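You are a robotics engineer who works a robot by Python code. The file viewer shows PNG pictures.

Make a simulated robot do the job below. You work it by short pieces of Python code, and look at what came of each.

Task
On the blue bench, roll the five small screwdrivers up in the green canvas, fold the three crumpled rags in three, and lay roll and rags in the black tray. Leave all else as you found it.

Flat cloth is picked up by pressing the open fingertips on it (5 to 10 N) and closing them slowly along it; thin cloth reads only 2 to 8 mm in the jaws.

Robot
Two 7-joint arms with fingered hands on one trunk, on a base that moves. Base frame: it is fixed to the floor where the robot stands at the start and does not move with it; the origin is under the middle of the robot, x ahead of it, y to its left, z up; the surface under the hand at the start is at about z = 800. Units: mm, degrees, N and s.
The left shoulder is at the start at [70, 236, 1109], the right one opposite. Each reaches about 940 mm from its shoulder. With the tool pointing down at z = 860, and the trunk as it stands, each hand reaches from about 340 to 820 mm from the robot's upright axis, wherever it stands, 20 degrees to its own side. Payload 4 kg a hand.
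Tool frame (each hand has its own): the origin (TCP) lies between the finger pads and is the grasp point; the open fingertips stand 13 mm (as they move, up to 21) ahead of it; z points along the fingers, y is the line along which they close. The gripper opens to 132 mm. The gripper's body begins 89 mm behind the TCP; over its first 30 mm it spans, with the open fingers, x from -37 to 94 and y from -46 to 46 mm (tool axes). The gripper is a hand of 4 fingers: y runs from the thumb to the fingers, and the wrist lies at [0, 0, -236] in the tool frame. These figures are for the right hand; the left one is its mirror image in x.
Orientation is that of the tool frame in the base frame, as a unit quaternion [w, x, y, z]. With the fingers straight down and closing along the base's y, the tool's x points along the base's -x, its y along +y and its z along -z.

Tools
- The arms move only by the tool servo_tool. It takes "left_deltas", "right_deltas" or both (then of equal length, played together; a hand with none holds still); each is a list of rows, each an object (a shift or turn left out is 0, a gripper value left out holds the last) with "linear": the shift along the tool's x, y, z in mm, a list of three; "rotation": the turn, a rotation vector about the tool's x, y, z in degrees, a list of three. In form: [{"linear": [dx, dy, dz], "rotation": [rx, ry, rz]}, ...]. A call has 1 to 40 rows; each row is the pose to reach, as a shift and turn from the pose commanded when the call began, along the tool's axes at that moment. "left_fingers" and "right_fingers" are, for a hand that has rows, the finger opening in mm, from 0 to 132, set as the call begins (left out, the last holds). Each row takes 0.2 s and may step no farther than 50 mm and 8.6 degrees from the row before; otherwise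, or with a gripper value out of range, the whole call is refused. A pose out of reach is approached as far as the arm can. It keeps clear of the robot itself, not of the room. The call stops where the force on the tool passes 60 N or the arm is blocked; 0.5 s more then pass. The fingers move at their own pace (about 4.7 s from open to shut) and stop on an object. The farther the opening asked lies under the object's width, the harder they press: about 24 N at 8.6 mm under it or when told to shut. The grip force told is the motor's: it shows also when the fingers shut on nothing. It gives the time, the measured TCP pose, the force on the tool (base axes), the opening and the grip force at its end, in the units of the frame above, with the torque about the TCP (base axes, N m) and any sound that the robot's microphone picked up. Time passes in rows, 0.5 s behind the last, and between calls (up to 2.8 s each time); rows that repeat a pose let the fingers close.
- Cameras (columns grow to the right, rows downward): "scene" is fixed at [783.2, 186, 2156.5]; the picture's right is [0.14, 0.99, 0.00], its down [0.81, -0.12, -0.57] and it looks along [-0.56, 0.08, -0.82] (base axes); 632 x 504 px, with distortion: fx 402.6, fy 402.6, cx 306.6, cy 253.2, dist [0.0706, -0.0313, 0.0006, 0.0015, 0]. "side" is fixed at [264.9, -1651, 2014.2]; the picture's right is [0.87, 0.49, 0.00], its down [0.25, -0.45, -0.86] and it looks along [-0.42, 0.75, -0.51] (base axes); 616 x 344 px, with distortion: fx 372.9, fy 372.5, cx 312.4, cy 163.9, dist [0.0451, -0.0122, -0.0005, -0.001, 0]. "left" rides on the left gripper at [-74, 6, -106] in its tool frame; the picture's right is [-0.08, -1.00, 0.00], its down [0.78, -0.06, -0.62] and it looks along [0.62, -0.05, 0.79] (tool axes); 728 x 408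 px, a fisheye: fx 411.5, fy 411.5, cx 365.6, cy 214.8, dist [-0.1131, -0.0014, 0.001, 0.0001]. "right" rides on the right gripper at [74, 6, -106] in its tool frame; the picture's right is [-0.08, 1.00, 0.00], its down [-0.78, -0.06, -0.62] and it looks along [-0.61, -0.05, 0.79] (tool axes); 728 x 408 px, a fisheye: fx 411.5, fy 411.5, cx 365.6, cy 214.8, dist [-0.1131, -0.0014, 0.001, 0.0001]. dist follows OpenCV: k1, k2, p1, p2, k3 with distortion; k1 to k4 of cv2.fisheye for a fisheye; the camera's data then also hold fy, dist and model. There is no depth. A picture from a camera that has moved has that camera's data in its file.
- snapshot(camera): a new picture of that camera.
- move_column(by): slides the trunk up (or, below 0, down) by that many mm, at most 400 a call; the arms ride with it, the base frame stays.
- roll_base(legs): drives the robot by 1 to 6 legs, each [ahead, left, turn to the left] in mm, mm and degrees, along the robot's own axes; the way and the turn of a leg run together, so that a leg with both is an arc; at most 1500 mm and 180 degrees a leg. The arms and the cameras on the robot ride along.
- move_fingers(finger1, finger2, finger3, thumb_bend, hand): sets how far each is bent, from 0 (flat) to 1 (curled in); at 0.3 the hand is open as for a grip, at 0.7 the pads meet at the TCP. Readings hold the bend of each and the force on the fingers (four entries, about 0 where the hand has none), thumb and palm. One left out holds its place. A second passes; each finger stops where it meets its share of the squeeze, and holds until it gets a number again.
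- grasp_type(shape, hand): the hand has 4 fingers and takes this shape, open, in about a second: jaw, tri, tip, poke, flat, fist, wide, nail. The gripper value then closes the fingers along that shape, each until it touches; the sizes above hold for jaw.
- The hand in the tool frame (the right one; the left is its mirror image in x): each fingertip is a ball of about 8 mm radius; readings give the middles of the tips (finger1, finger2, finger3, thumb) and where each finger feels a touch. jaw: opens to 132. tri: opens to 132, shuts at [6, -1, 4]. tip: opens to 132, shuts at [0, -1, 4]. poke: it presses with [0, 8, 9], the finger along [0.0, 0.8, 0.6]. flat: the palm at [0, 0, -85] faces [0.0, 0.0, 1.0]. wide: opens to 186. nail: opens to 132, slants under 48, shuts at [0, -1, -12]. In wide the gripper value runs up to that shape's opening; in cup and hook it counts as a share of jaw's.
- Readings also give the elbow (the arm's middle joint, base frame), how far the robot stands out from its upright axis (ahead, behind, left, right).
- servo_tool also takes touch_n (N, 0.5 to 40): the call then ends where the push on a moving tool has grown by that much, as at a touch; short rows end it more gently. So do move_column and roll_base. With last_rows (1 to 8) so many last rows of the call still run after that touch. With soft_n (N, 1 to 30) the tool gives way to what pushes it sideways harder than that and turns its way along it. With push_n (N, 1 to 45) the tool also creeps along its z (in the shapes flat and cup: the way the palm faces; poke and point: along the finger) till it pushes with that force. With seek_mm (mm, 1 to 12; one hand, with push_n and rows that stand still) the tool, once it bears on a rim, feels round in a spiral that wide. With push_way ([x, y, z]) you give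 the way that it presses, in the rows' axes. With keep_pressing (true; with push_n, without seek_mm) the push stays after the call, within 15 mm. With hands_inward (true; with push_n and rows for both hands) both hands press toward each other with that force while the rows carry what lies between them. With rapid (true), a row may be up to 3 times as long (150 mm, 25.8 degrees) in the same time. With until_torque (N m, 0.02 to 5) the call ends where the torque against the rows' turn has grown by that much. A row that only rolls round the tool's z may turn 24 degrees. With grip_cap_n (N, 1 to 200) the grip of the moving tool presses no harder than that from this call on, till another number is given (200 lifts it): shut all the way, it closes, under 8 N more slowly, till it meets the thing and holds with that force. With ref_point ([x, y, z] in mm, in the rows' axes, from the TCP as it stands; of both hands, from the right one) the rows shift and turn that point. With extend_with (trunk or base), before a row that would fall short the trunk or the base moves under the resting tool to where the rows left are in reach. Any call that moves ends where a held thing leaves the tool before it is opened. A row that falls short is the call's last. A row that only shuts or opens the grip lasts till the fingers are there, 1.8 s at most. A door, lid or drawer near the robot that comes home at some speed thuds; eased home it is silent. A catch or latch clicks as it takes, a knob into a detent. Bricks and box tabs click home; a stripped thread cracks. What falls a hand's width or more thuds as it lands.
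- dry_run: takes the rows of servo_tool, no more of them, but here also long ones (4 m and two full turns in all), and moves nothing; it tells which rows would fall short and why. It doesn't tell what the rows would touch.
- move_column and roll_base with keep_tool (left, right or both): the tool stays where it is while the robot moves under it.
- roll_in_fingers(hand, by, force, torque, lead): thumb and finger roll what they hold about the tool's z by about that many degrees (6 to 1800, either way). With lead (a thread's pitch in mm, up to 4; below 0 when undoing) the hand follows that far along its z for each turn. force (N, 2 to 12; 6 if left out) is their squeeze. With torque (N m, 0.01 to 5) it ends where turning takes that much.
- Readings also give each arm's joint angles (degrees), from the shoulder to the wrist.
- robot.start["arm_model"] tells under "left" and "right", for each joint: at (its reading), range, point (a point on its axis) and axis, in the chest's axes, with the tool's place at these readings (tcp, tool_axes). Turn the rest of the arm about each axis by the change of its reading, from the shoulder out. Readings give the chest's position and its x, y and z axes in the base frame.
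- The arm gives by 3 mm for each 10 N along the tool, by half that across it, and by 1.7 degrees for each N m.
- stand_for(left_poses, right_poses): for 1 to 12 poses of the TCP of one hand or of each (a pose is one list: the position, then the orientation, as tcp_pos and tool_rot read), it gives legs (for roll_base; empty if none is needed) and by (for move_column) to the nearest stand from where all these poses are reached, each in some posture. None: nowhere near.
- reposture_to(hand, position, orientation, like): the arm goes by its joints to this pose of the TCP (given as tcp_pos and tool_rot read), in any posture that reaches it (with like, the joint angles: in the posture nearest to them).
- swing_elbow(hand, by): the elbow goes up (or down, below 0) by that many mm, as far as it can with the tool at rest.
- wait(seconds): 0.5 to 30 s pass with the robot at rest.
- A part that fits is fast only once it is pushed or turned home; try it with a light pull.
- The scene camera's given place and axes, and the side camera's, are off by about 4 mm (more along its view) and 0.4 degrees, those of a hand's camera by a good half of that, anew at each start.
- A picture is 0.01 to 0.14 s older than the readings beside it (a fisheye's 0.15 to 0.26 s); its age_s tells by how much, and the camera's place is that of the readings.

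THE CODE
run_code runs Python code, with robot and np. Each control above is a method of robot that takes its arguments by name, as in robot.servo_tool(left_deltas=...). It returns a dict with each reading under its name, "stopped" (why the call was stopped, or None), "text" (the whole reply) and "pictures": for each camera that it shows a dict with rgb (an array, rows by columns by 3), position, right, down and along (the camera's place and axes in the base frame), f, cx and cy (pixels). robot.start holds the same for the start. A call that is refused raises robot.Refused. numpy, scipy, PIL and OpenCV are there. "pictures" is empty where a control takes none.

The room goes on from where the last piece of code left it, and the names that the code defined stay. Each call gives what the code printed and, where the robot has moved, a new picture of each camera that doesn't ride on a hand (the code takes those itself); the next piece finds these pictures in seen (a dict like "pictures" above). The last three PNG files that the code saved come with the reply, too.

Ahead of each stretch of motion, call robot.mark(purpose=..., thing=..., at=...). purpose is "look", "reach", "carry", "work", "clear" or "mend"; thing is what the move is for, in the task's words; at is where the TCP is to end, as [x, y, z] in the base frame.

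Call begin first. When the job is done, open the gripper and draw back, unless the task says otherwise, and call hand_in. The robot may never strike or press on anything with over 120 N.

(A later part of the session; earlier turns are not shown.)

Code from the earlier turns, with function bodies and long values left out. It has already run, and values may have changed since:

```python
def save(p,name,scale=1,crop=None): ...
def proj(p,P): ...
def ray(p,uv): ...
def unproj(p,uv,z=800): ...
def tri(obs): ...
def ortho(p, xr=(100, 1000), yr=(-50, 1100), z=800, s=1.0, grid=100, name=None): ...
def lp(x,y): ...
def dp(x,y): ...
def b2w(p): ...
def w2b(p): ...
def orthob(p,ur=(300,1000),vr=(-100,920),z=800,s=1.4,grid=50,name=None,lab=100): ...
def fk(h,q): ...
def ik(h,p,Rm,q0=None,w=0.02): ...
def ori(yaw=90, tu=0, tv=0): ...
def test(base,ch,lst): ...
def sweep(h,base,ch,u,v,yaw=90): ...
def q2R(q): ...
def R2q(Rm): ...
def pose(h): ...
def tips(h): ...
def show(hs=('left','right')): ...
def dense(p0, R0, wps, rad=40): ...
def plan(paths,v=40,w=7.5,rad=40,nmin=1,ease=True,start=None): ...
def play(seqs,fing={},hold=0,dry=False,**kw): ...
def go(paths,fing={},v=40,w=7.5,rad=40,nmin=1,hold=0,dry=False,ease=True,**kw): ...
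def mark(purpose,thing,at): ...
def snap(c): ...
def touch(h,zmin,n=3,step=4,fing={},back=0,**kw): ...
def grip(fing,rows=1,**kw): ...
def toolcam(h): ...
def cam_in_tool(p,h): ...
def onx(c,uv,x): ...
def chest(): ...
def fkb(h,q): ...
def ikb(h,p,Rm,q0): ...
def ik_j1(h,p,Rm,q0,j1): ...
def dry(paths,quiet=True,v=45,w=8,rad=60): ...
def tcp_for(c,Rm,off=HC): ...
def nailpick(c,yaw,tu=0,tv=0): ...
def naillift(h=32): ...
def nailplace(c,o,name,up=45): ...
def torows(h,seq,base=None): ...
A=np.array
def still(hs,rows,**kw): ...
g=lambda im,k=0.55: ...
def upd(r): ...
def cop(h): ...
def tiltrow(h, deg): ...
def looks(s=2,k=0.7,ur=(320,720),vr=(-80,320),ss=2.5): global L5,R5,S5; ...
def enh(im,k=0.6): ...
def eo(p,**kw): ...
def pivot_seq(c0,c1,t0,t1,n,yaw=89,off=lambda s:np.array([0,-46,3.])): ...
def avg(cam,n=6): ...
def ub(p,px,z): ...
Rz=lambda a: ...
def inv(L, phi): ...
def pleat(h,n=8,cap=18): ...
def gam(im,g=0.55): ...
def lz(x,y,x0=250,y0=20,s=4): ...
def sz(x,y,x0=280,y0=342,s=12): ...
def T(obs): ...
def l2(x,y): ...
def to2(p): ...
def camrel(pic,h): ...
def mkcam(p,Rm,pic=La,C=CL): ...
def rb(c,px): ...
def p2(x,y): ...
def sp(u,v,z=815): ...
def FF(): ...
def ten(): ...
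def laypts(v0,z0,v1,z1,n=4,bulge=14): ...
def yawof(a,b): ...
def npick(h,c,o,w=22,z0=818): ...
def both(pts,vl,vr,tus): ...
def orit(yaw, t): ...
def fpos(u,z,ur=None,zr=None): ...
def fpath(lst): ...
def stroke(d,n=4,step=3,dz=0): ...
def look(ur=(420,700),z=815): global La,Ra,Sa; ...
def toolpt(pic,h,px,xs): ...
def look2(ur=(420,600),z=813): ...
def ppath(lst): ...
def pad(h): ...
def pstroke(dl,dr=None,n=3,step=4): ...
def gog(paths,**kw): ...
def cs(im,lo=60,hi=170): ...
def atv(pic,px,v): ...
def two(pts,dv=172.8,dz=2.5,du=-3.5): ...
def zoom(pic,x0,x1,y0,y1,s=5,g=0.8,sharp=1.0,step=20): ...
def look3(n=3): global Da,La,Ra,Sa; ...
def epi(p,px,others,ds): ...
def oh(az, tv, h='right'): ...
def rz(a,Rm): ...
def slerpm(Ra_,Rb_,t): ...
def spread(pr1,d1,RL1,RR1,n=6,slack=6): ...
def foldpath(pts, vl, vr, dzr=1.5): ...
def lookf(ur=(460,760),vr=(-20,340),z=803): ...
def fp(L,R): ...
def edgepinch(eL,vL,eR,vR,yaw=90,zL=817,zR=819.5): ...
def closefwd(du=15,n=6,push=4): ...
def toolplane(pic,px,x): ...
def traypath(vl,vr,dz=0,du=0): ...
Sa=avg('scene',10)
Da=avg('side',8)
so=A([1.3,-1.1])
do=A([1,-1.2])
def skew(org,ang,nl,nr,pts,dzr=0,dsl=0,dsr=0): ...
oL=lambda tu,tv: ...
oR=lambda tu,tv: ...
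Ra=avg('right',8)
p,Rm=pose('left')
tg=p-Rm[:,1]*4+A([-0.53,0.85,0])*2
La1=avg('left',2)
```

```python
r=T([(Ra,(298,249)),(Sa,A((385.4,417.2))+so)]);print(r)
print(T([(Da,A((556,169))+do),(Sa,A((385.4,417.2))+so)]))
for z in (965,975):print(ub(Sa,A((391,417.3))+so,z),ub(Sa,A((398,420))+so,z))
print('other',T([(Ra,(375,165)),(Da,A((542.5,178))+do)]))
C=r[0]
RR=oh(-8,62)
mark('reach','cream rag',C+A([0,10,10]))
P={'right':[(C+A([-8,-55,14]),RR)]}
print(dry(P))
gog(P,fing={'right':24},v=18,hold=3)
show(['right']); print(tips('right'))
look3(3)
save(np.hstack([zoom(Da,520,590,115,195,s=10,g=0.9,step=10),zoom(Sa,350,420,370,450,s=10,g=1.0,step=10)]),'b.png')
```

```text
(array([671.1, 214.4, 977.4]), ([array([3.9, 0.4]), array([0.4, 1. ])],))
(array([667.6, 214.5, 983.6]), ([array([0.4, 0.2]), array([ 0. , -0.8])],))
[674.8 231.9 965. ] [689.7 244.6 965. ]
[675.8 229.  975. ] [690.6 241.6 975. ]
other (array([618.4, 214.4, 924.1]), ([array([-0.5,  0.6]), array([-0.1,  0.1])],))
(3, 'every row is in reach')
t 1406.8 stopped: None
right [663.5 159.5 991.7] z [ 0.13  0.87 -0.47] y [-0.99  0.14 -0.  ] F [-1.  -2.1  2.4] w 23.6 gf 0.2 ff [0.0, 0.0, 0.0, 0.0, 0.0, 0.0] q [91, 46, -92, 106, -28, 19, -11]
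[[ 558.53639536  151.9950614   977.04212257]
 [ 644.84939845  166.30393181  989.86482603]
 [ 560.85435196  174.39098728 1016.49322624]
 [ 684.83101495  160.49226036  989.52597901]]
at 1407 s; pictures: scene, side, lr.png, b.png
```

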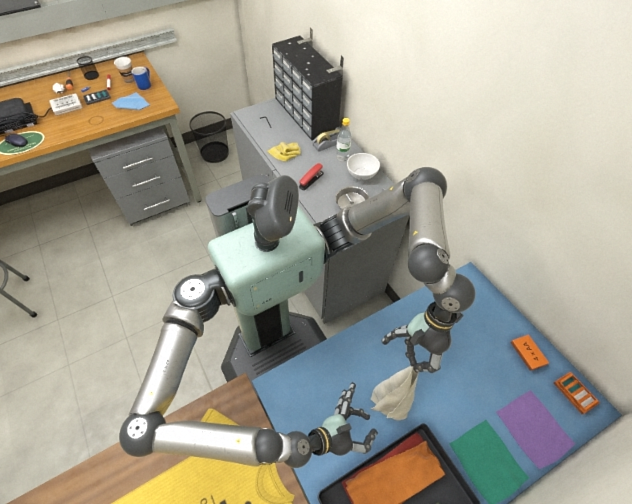

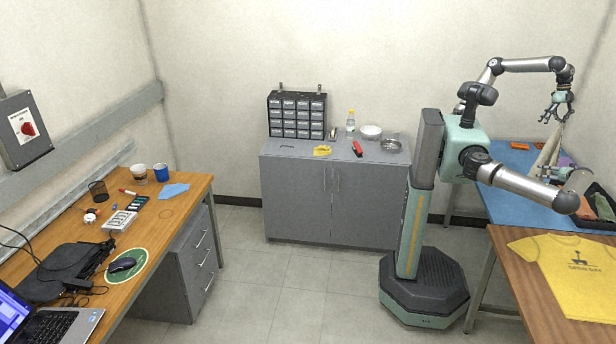

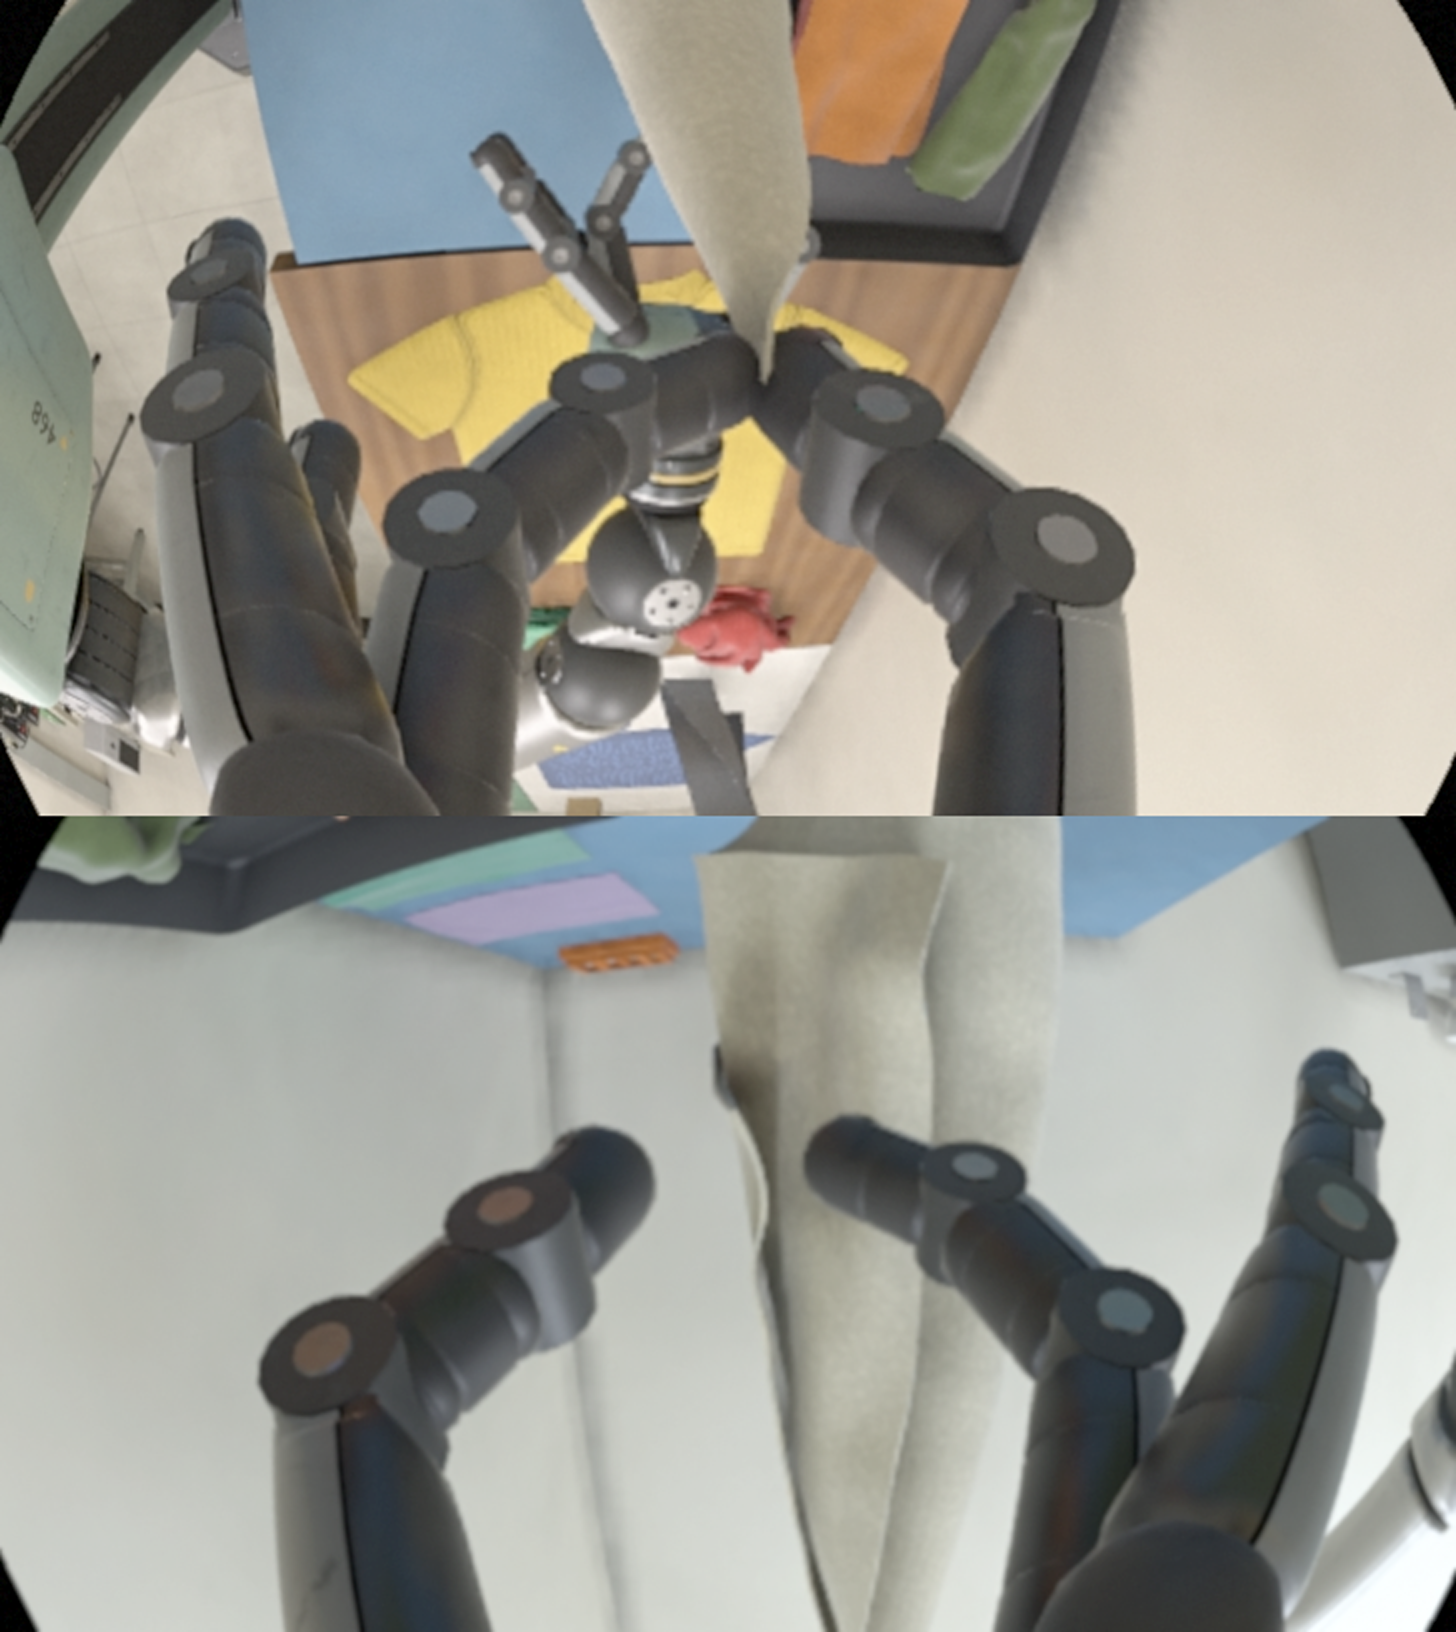

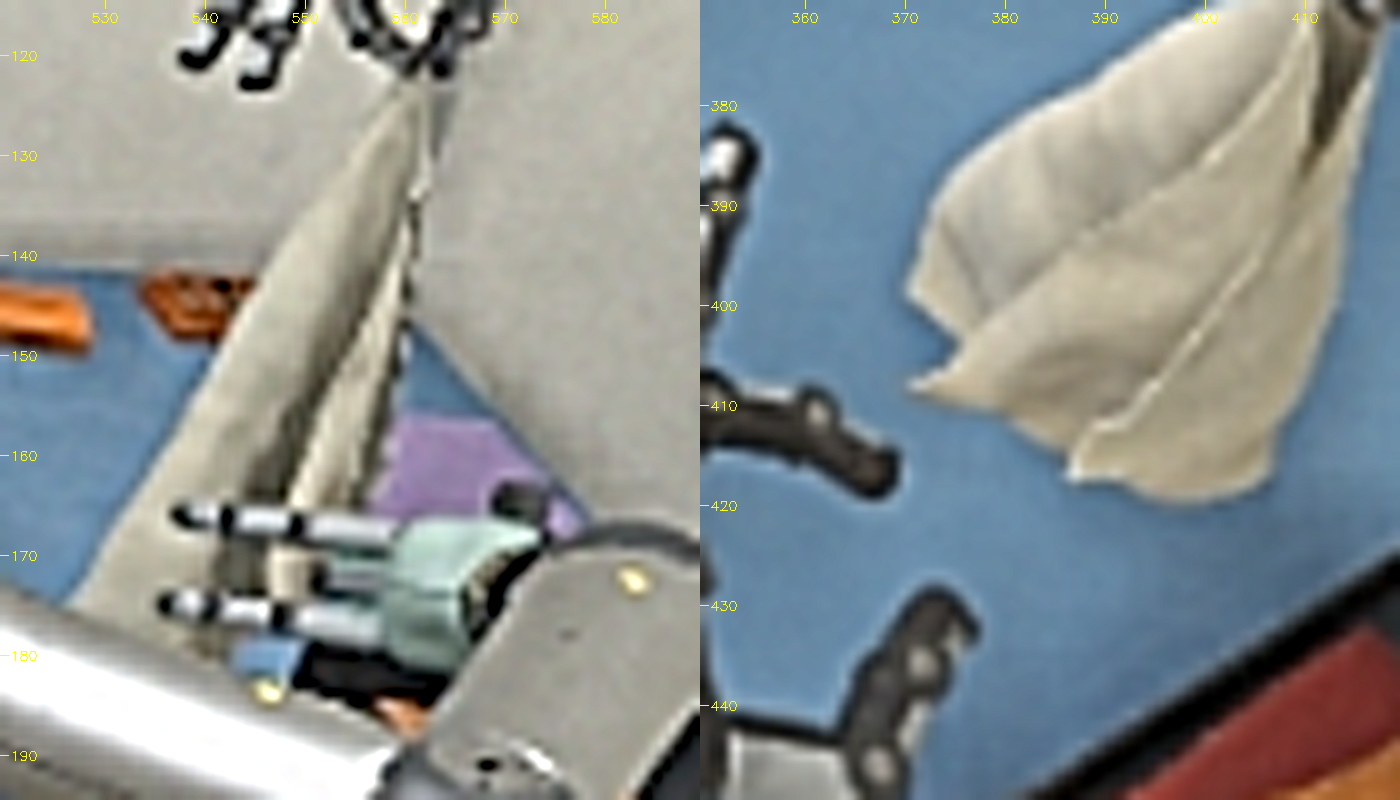

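```python
r=T([(Ra,(365,146)),(Sa,A((386.3,417.2))+so)]);print(r); C=r[0]
tcp=C+A([3,12,11])-RR[:,2]*4.5
gog({'right':[(tcp,RR)]},v=10,hold=3)
show(['right']); print(tips('right'))
look3(2)
save(np.hstack([zoom(Da,520,590,115,195,s=10,g=0.9,step=10),zoom(Sa,350,420,370,450,s=10,g=1.0,step=10)]),'b.png')
```

```text
(array([671.1, 217. , 976.9]), ([array([3.2, 0.3]), array([0.2, 0.6])],))
t 1409.3 stopped: None
right [674.1 225.4 990.3] z [ 0.12  0.87 -0.47] y [-0.99  0.14 -0.  ] F [-0.6 -2.1  2.4] w 23.6 gf 0.0 ff [0.0, 0.0, 0.0, 0.1, 0.0, 0.0] q [91, 36, -92, 101, -27, 15, -8]
[[ 570.36559722  218.81433957  974.85121577]
 [ 655.49787085  232.18980368  988.44911803]
 [ 571.48048791  240.21112968 1015.02688492]
 [ 695.4858176   226.42038937  988.13611161]]
at 1410 s; pictures: scene, side, lr.png, b.png
```

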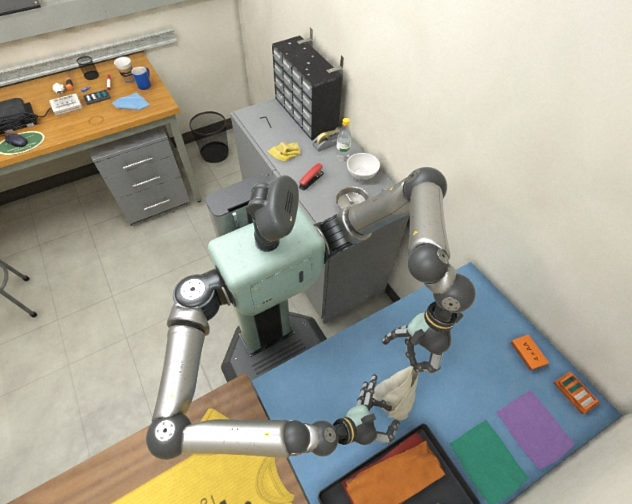

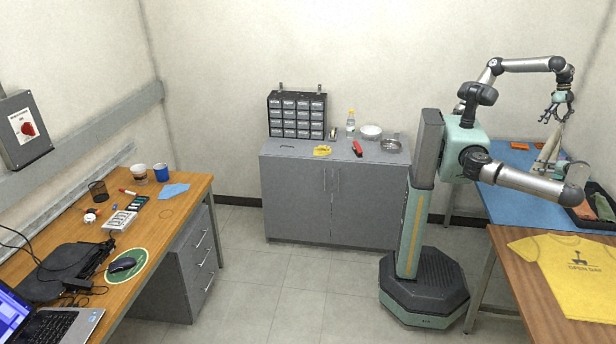

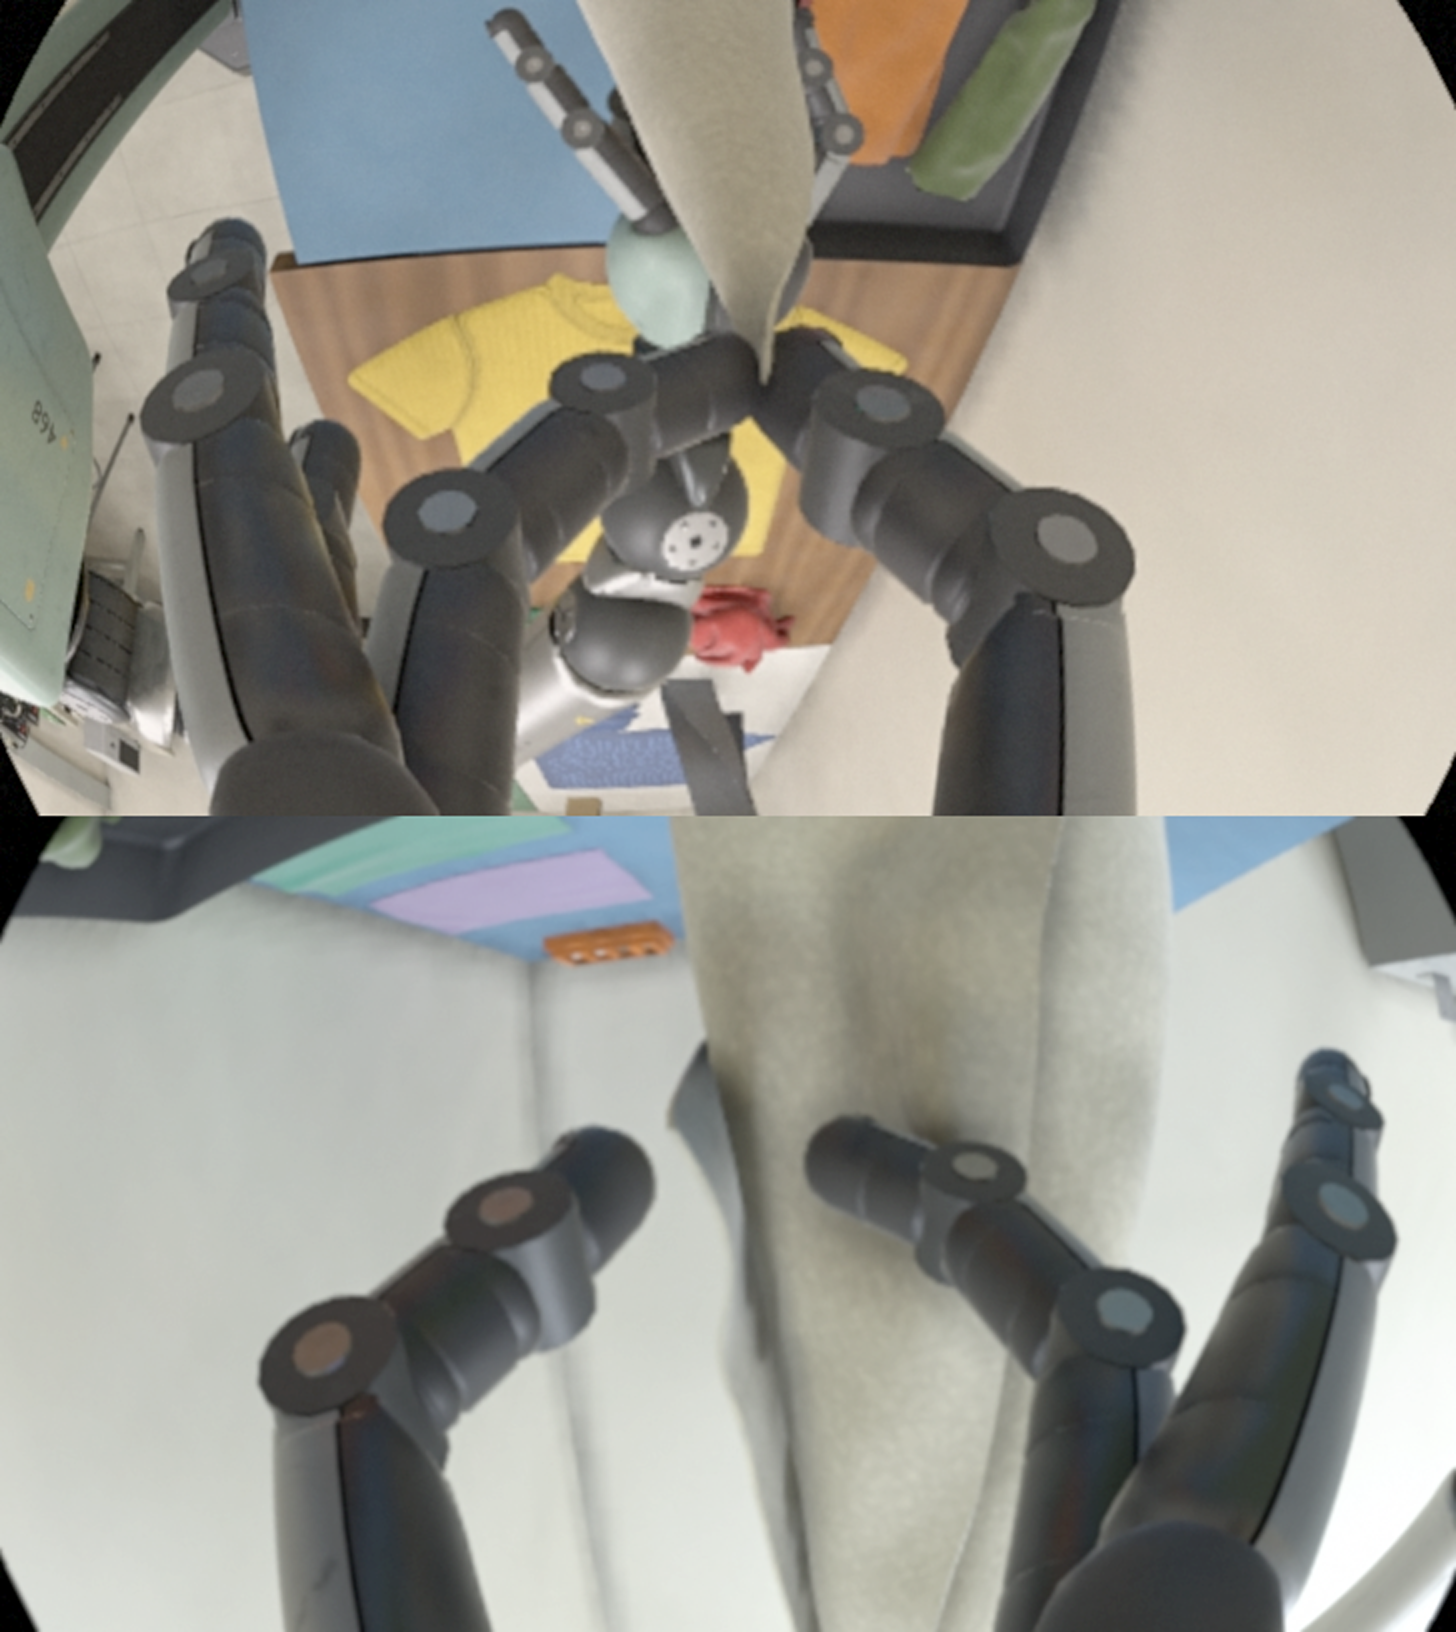

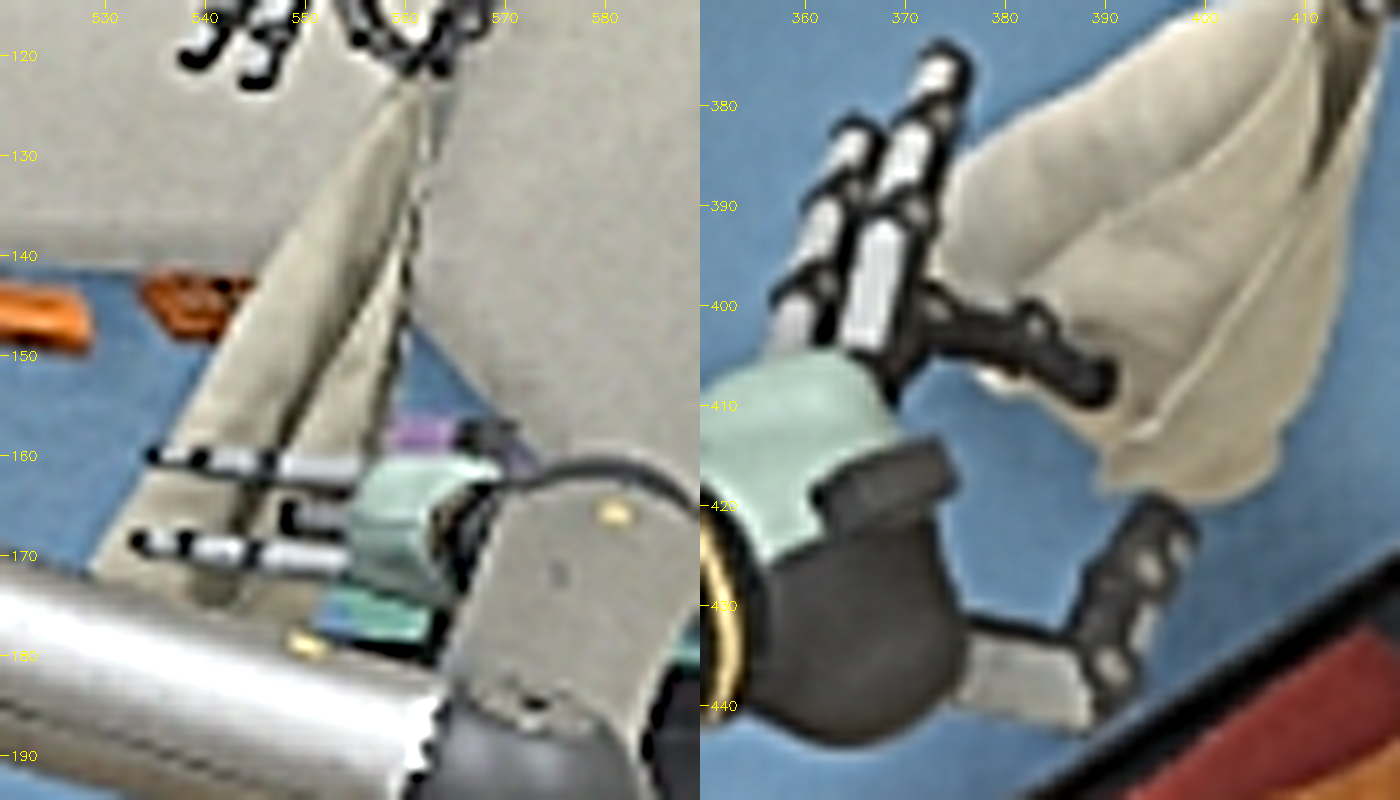

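```python
r=T([(Ra,(335,154)),(Sa,A((389.3,418.6))+so)]);print(r); C=r[0]
p,Rm=pose('right')
tg=p+A([3,5,0])
play({'right':[(p+(tg-p)*k/3,Rm) for k in range(1,4)]},{'right':0},hold=5,grip_cap_n=24)
show(); print(tips('right')[[1,3]])
look3(2)
```

```text
(array([678.9, 221.6, 977. ]), ([array([7.9, 0.8]), array([0.3, 1. ])],))
t 1412.5 stopped: None
left [ 631.6  275.3 1235. ] z [ 0.14 -0.26 -0.96] y [-0.99 -0.04 -0.13] F [ 0.7 -0.6 -0.8] w 0.0 gf 24.2 ff [0.0, 0.0, 0.1, 0.1, 0.0, 0.0] q [154, 25, -124, 83, -77, 58, -33]
right [676.9 230.6 989. ] z [ 0.13  0.87 -0.47] y [-0.99  0.14 -0.  ] F [-1.8 -4.4  3. ] w 0.0 gf 24.1 ff [0.1, 0.0, 0.0, 0.0, 0.0, 0.0] q [91, 35, -92, 100, -27, 14, -8]
[[669.31327288 238.22497404 985.15497036]
 [684.55747681 233.92928667 986.34295879]]
at 1414 s; pictures: scene, side, lr.png
```

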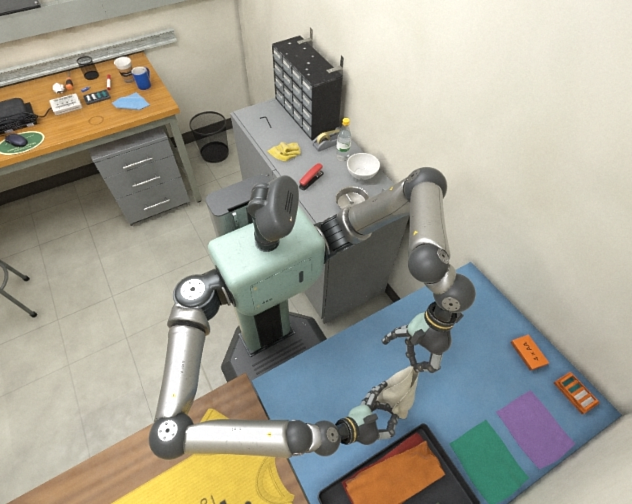

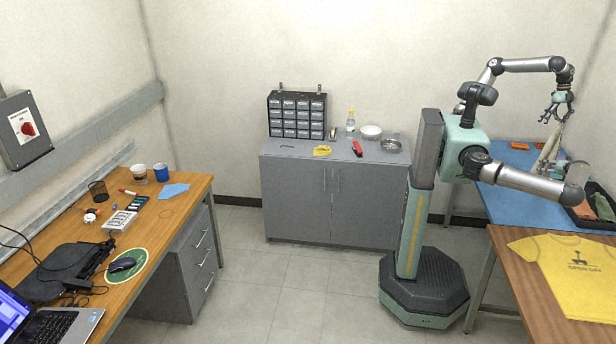

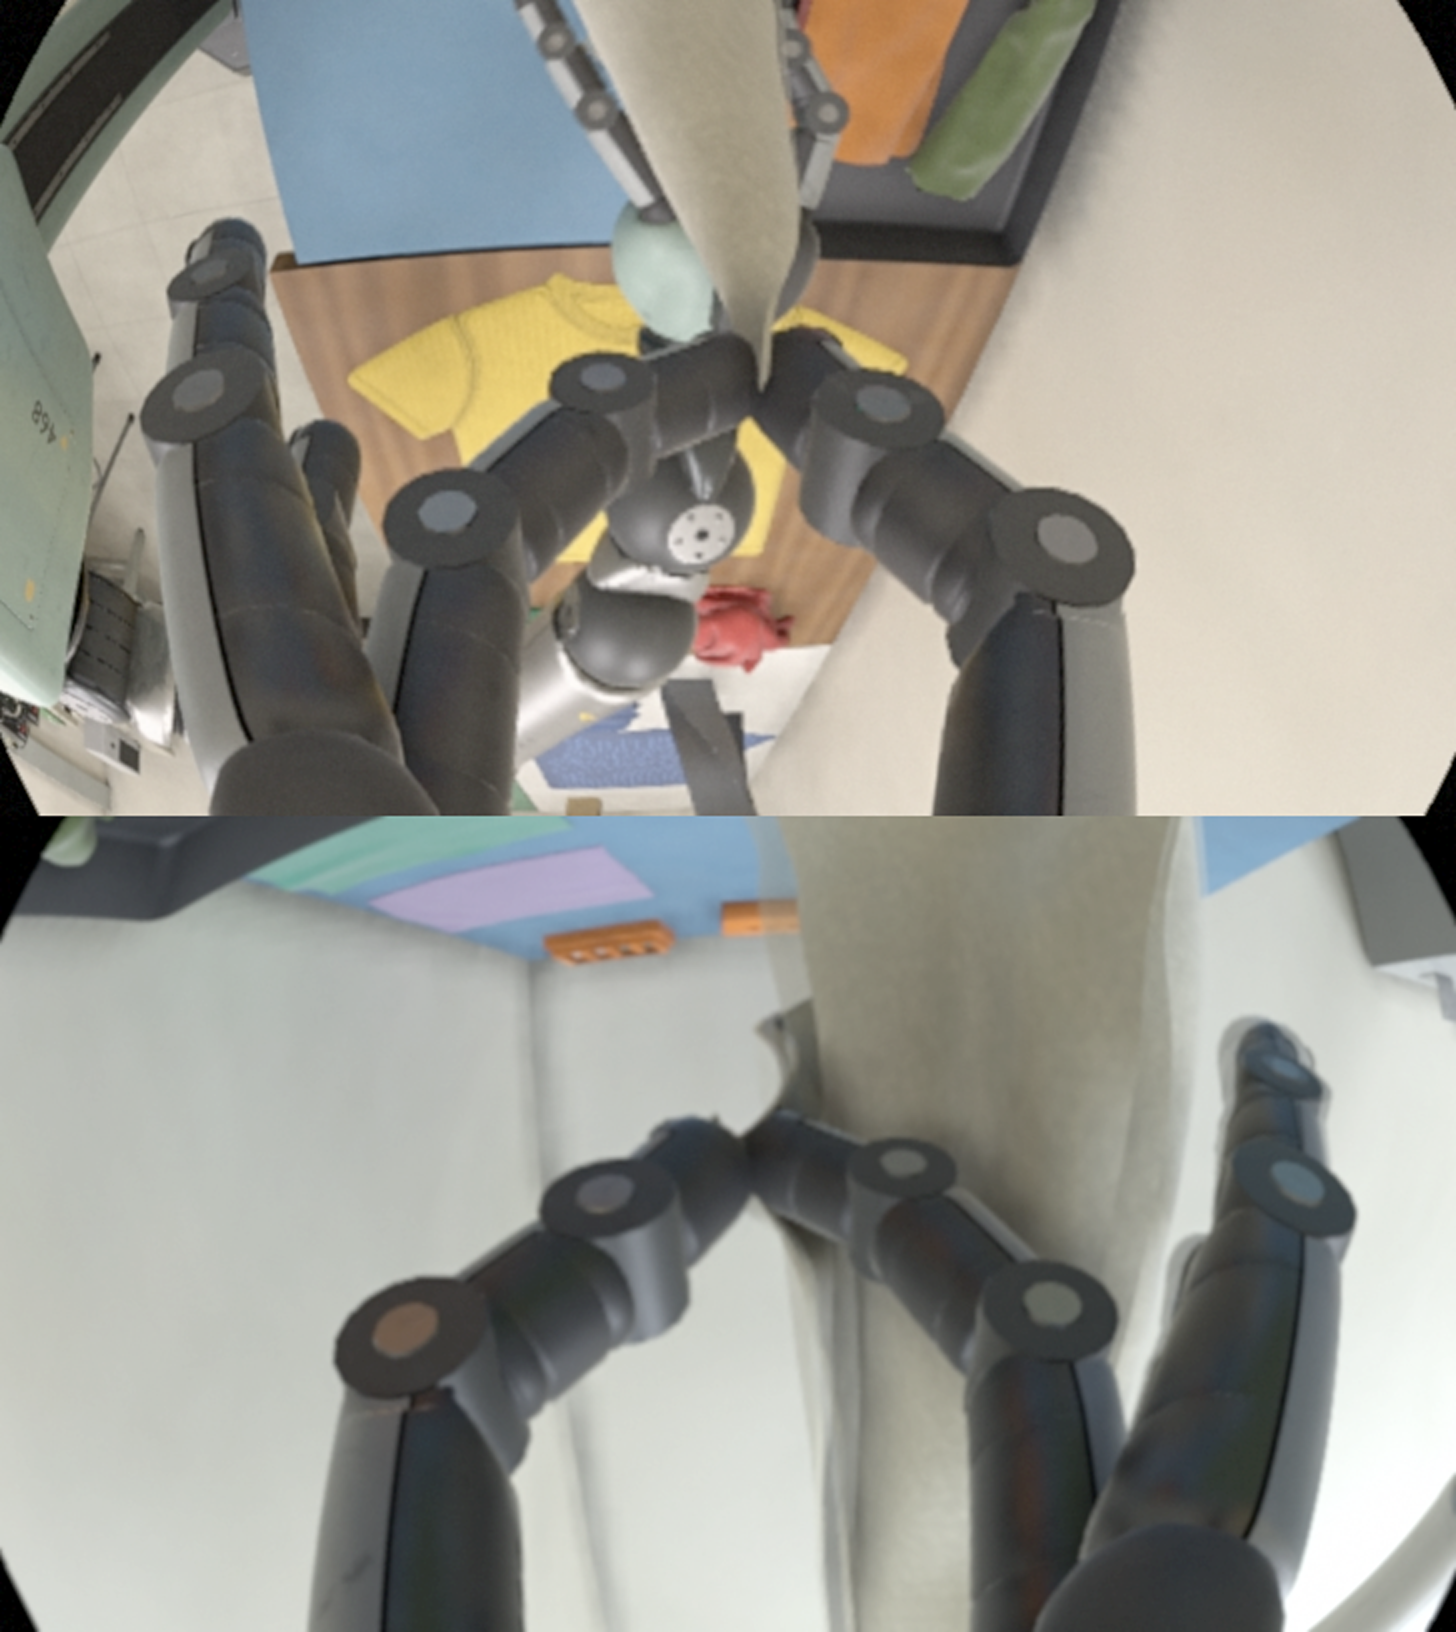

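```python
mark('work','cream rag',(640,38,1165))
YL=50
P=spread((640,38,1165),248,ori(YL,8,-18),ori(90,8,20),slack=10)
print(dry(P))
gog(P,v=20,w=5,hold=6)
show()
look3(3)
save(np.hstack([zoom(Da,520,616,115,225,s=8,g=0.9,step=10)[:840],zoom(Sa,300,440,350,470,s=7,g=1.0,step=10)]),'b.png')
```

```text
(6, 'every row is in reach')
t 1418.0 stopped: None
left [ 639.8  285.7 1165.4] z [ 0.13 -0.31 -0.94] y [-0.76  0.58 -0.3 ] F [ 0.9 -1.4  0.9] w 0.0 gf 24.1 ff [0.0, 0.0, 0.0, 0.0, 0.0, 0.0] q [148, 34, -122, 94, -67, 49, -64]
right [ 639.9   36.9 1165.5] z [ 0.14  0.34 -0.93] y [-0.99  0.05 -0.13] F [-0.  -0.6  1.2] w 0.0 gf 24.1 ff [0.1, 0.0, 0.0, 0.0, 0.0, 0.0] q [140, 32, -109, 93, -70, 44, -18]
at 1419 s; pictures: scene, side, lr.png, b.png
```

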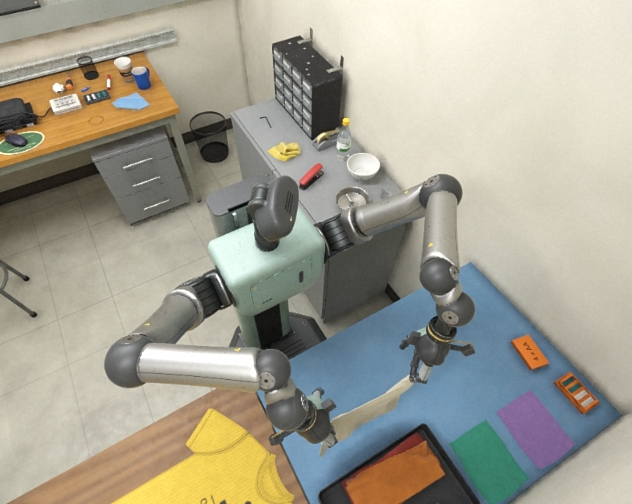

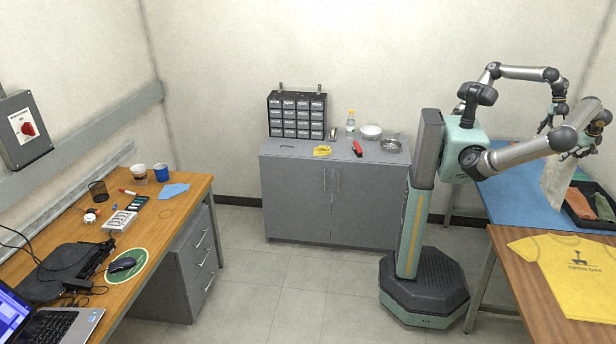

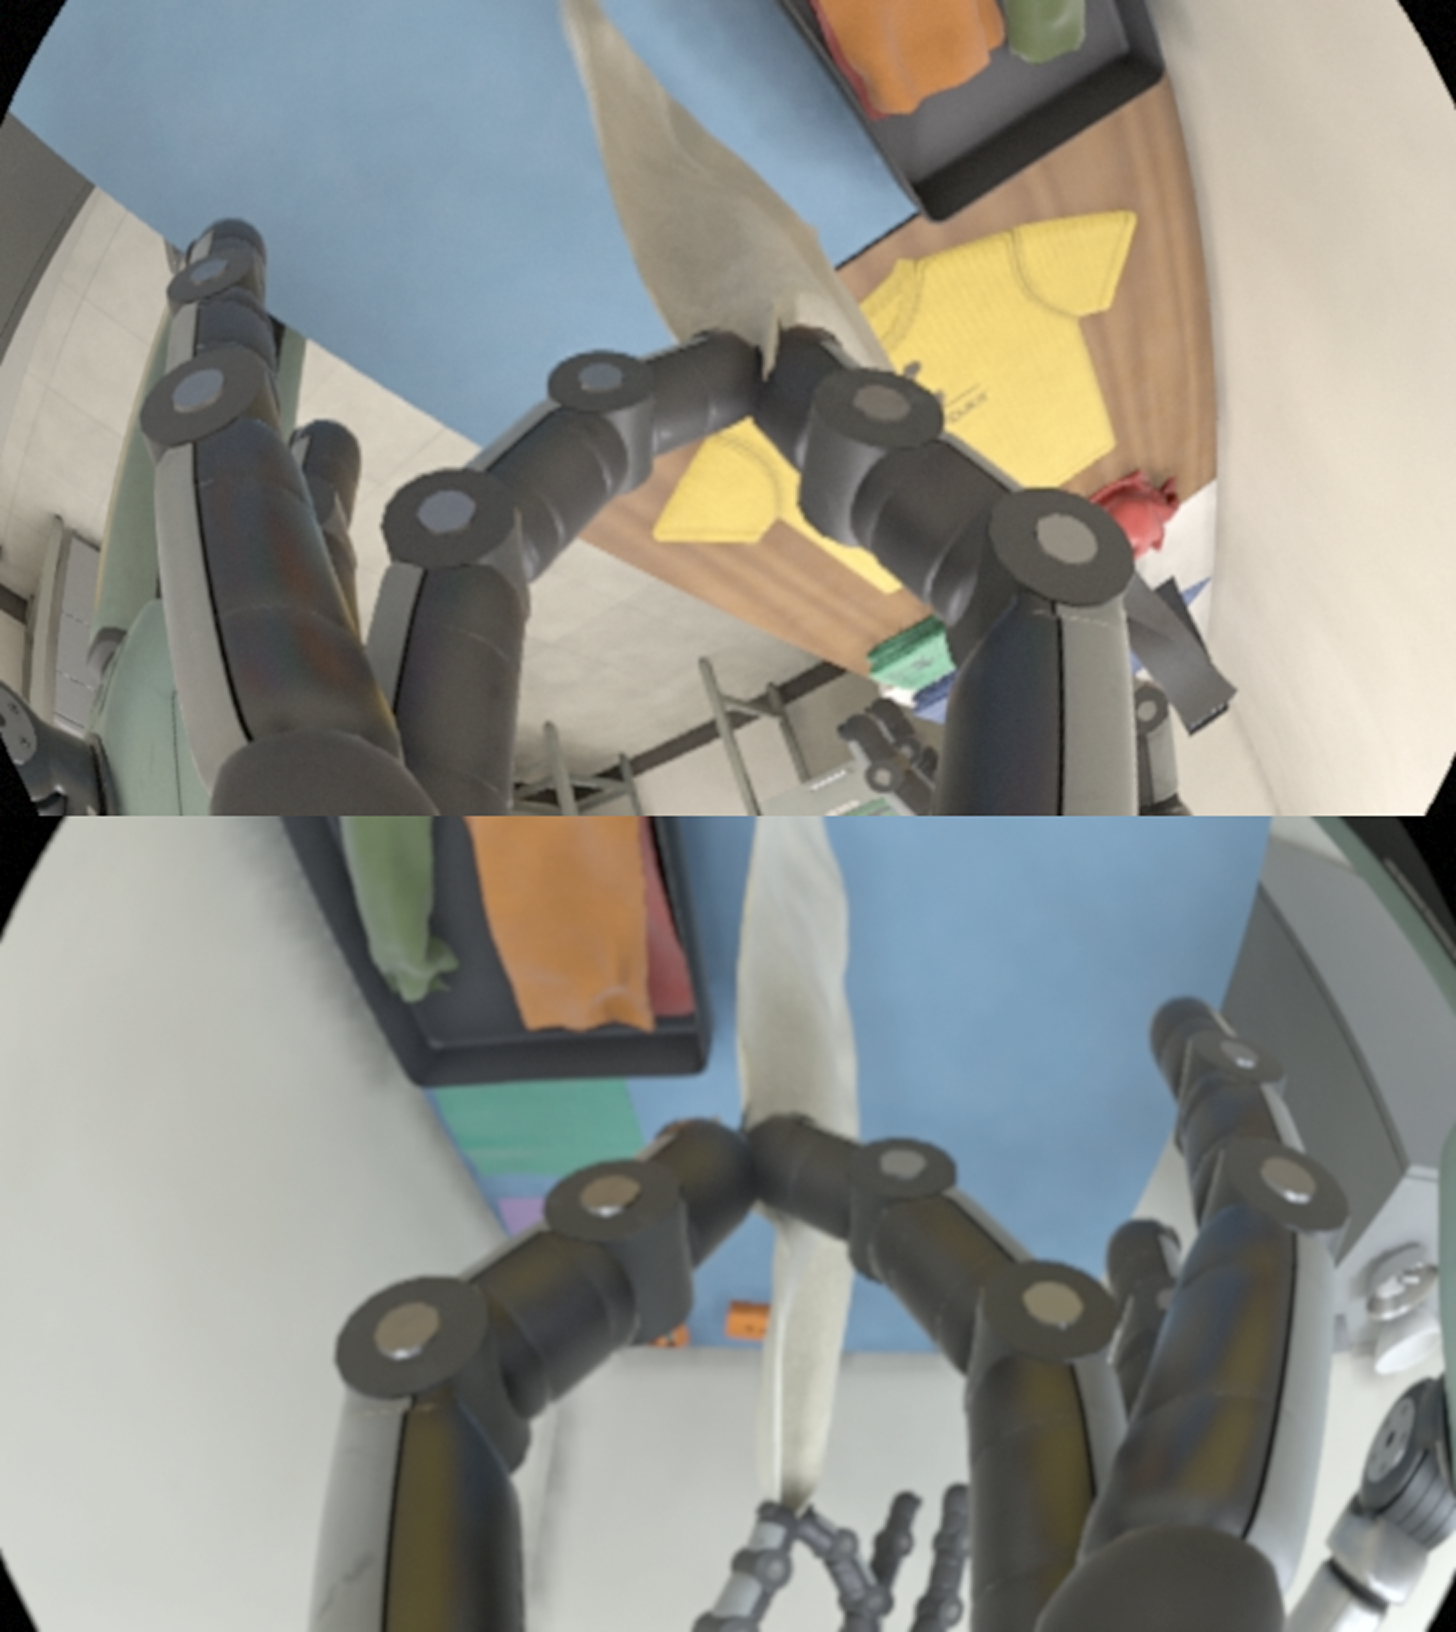

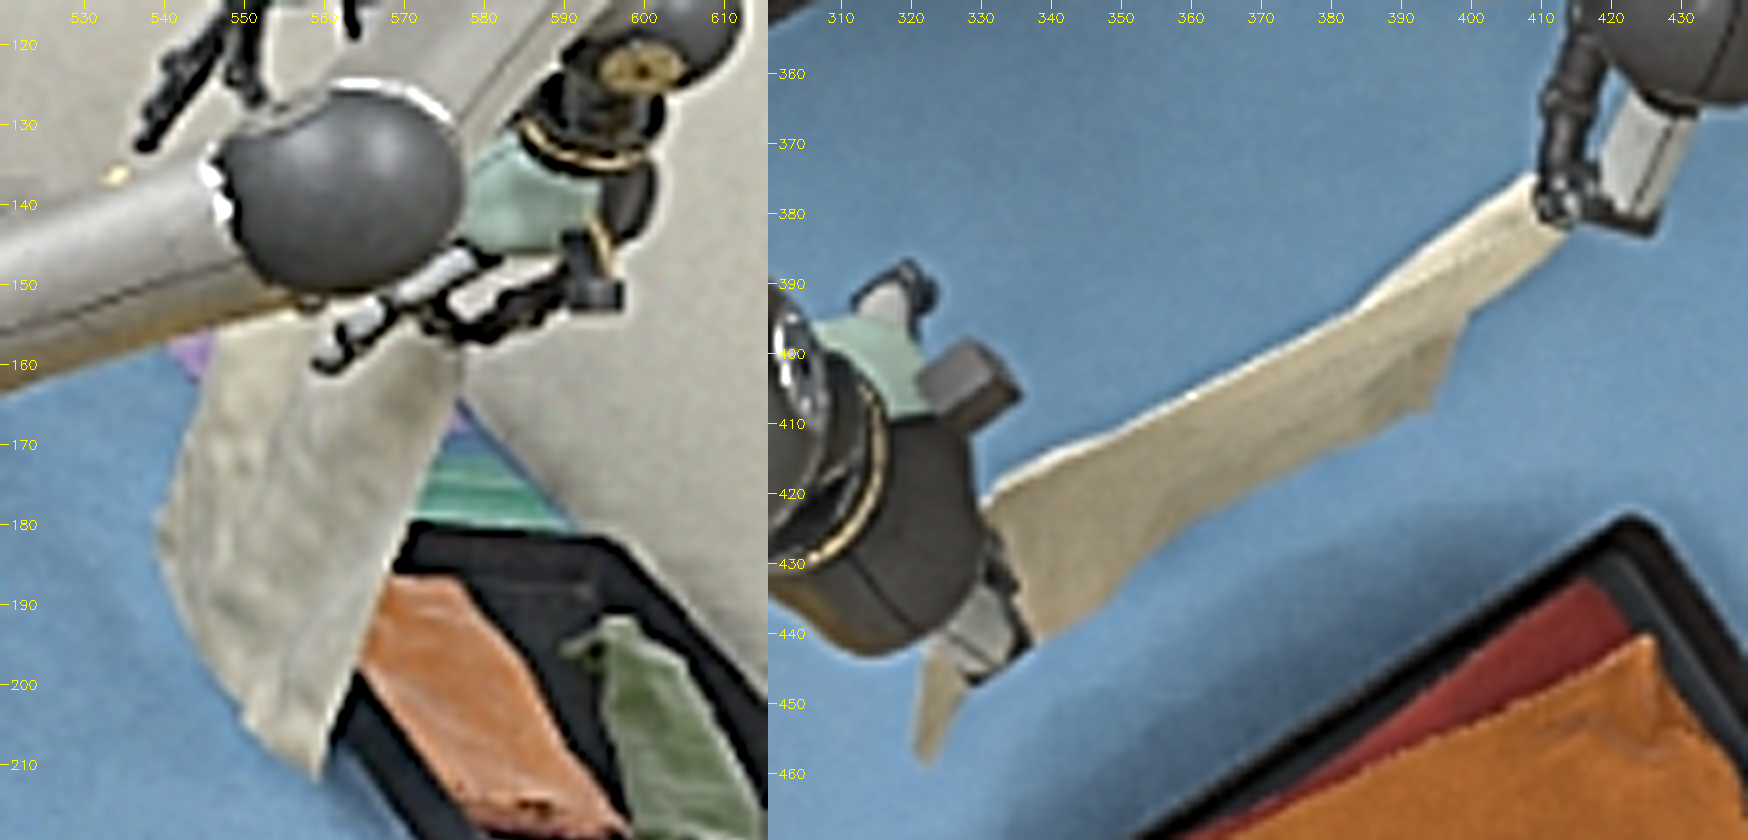

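```python
print(T([(Sa,A((322,459.5))+so),(Da,A((559,212.5))+do)]),T([(Sa,A((394,408))+so),(Da,A((539,180))+do)]))
def fp2(L,R,ang=0):
    return {'left':[((u,v,z),rz(ang,ori(YL,tu,-tv))) for u,v,z,tu,tv in L],'right':[((u,v,z),rz(ang,ori(90,tu,tv))) for u,v,z,tu,tv in R]}
pts=[(660,1150,8,18),(638,1115,8,18),(585,1064,6,18),(530,1024,4,18)]
P=fp2([(u,287,z,a,b_) for u,z,a,b_ in pts],[(u,37,z,a,b_+2) for u,z,a,b_ in pts])
print(dry(P))
mark('work','cream rag',(530,287,1024))
gog(P,v=14,rad=15,hold=3)
show()
lookf(ur=(460,740),vr=(-20,340))
```

```text
(array([655.1,  25.6, 841.9]), ([array([ 0.1, -1.3]), array([0.7, 0.4])],)) (array([645.5, 285.8, 866.4]), ([array([ 0. , -0.9]), array([0.4, 0.3])],))
(5, 'every row is in reach')
t 1423.5 stopped: None
left [ 530.4  287.7 1023.7] z [ 0.07 -0.3  -0.95] y [-0.76  0.6  -0.25] F [ 1.1 -1.9  0.1] w 0.0 gf 24.1 ff [0.0, 0.0, 0.0, 0.0, 0.0, 0.0] q [142, 51, -119, 127, -61, 32, -48]
right [ 530.5   37.1 1023.4] z [ 0.07  0.34 -0.94] y [-1.    0.02 -0.06] F [-0.  -0.3  1.3] w 0.0 gf 23.7 ff [0.1, 0.0, 0.0, 0.0, 0.0, 0.0] q [130, 46, -106, 126, -62, 29, 0]
at 1424 s; pictures: scene, side, lr.png, a.png
```

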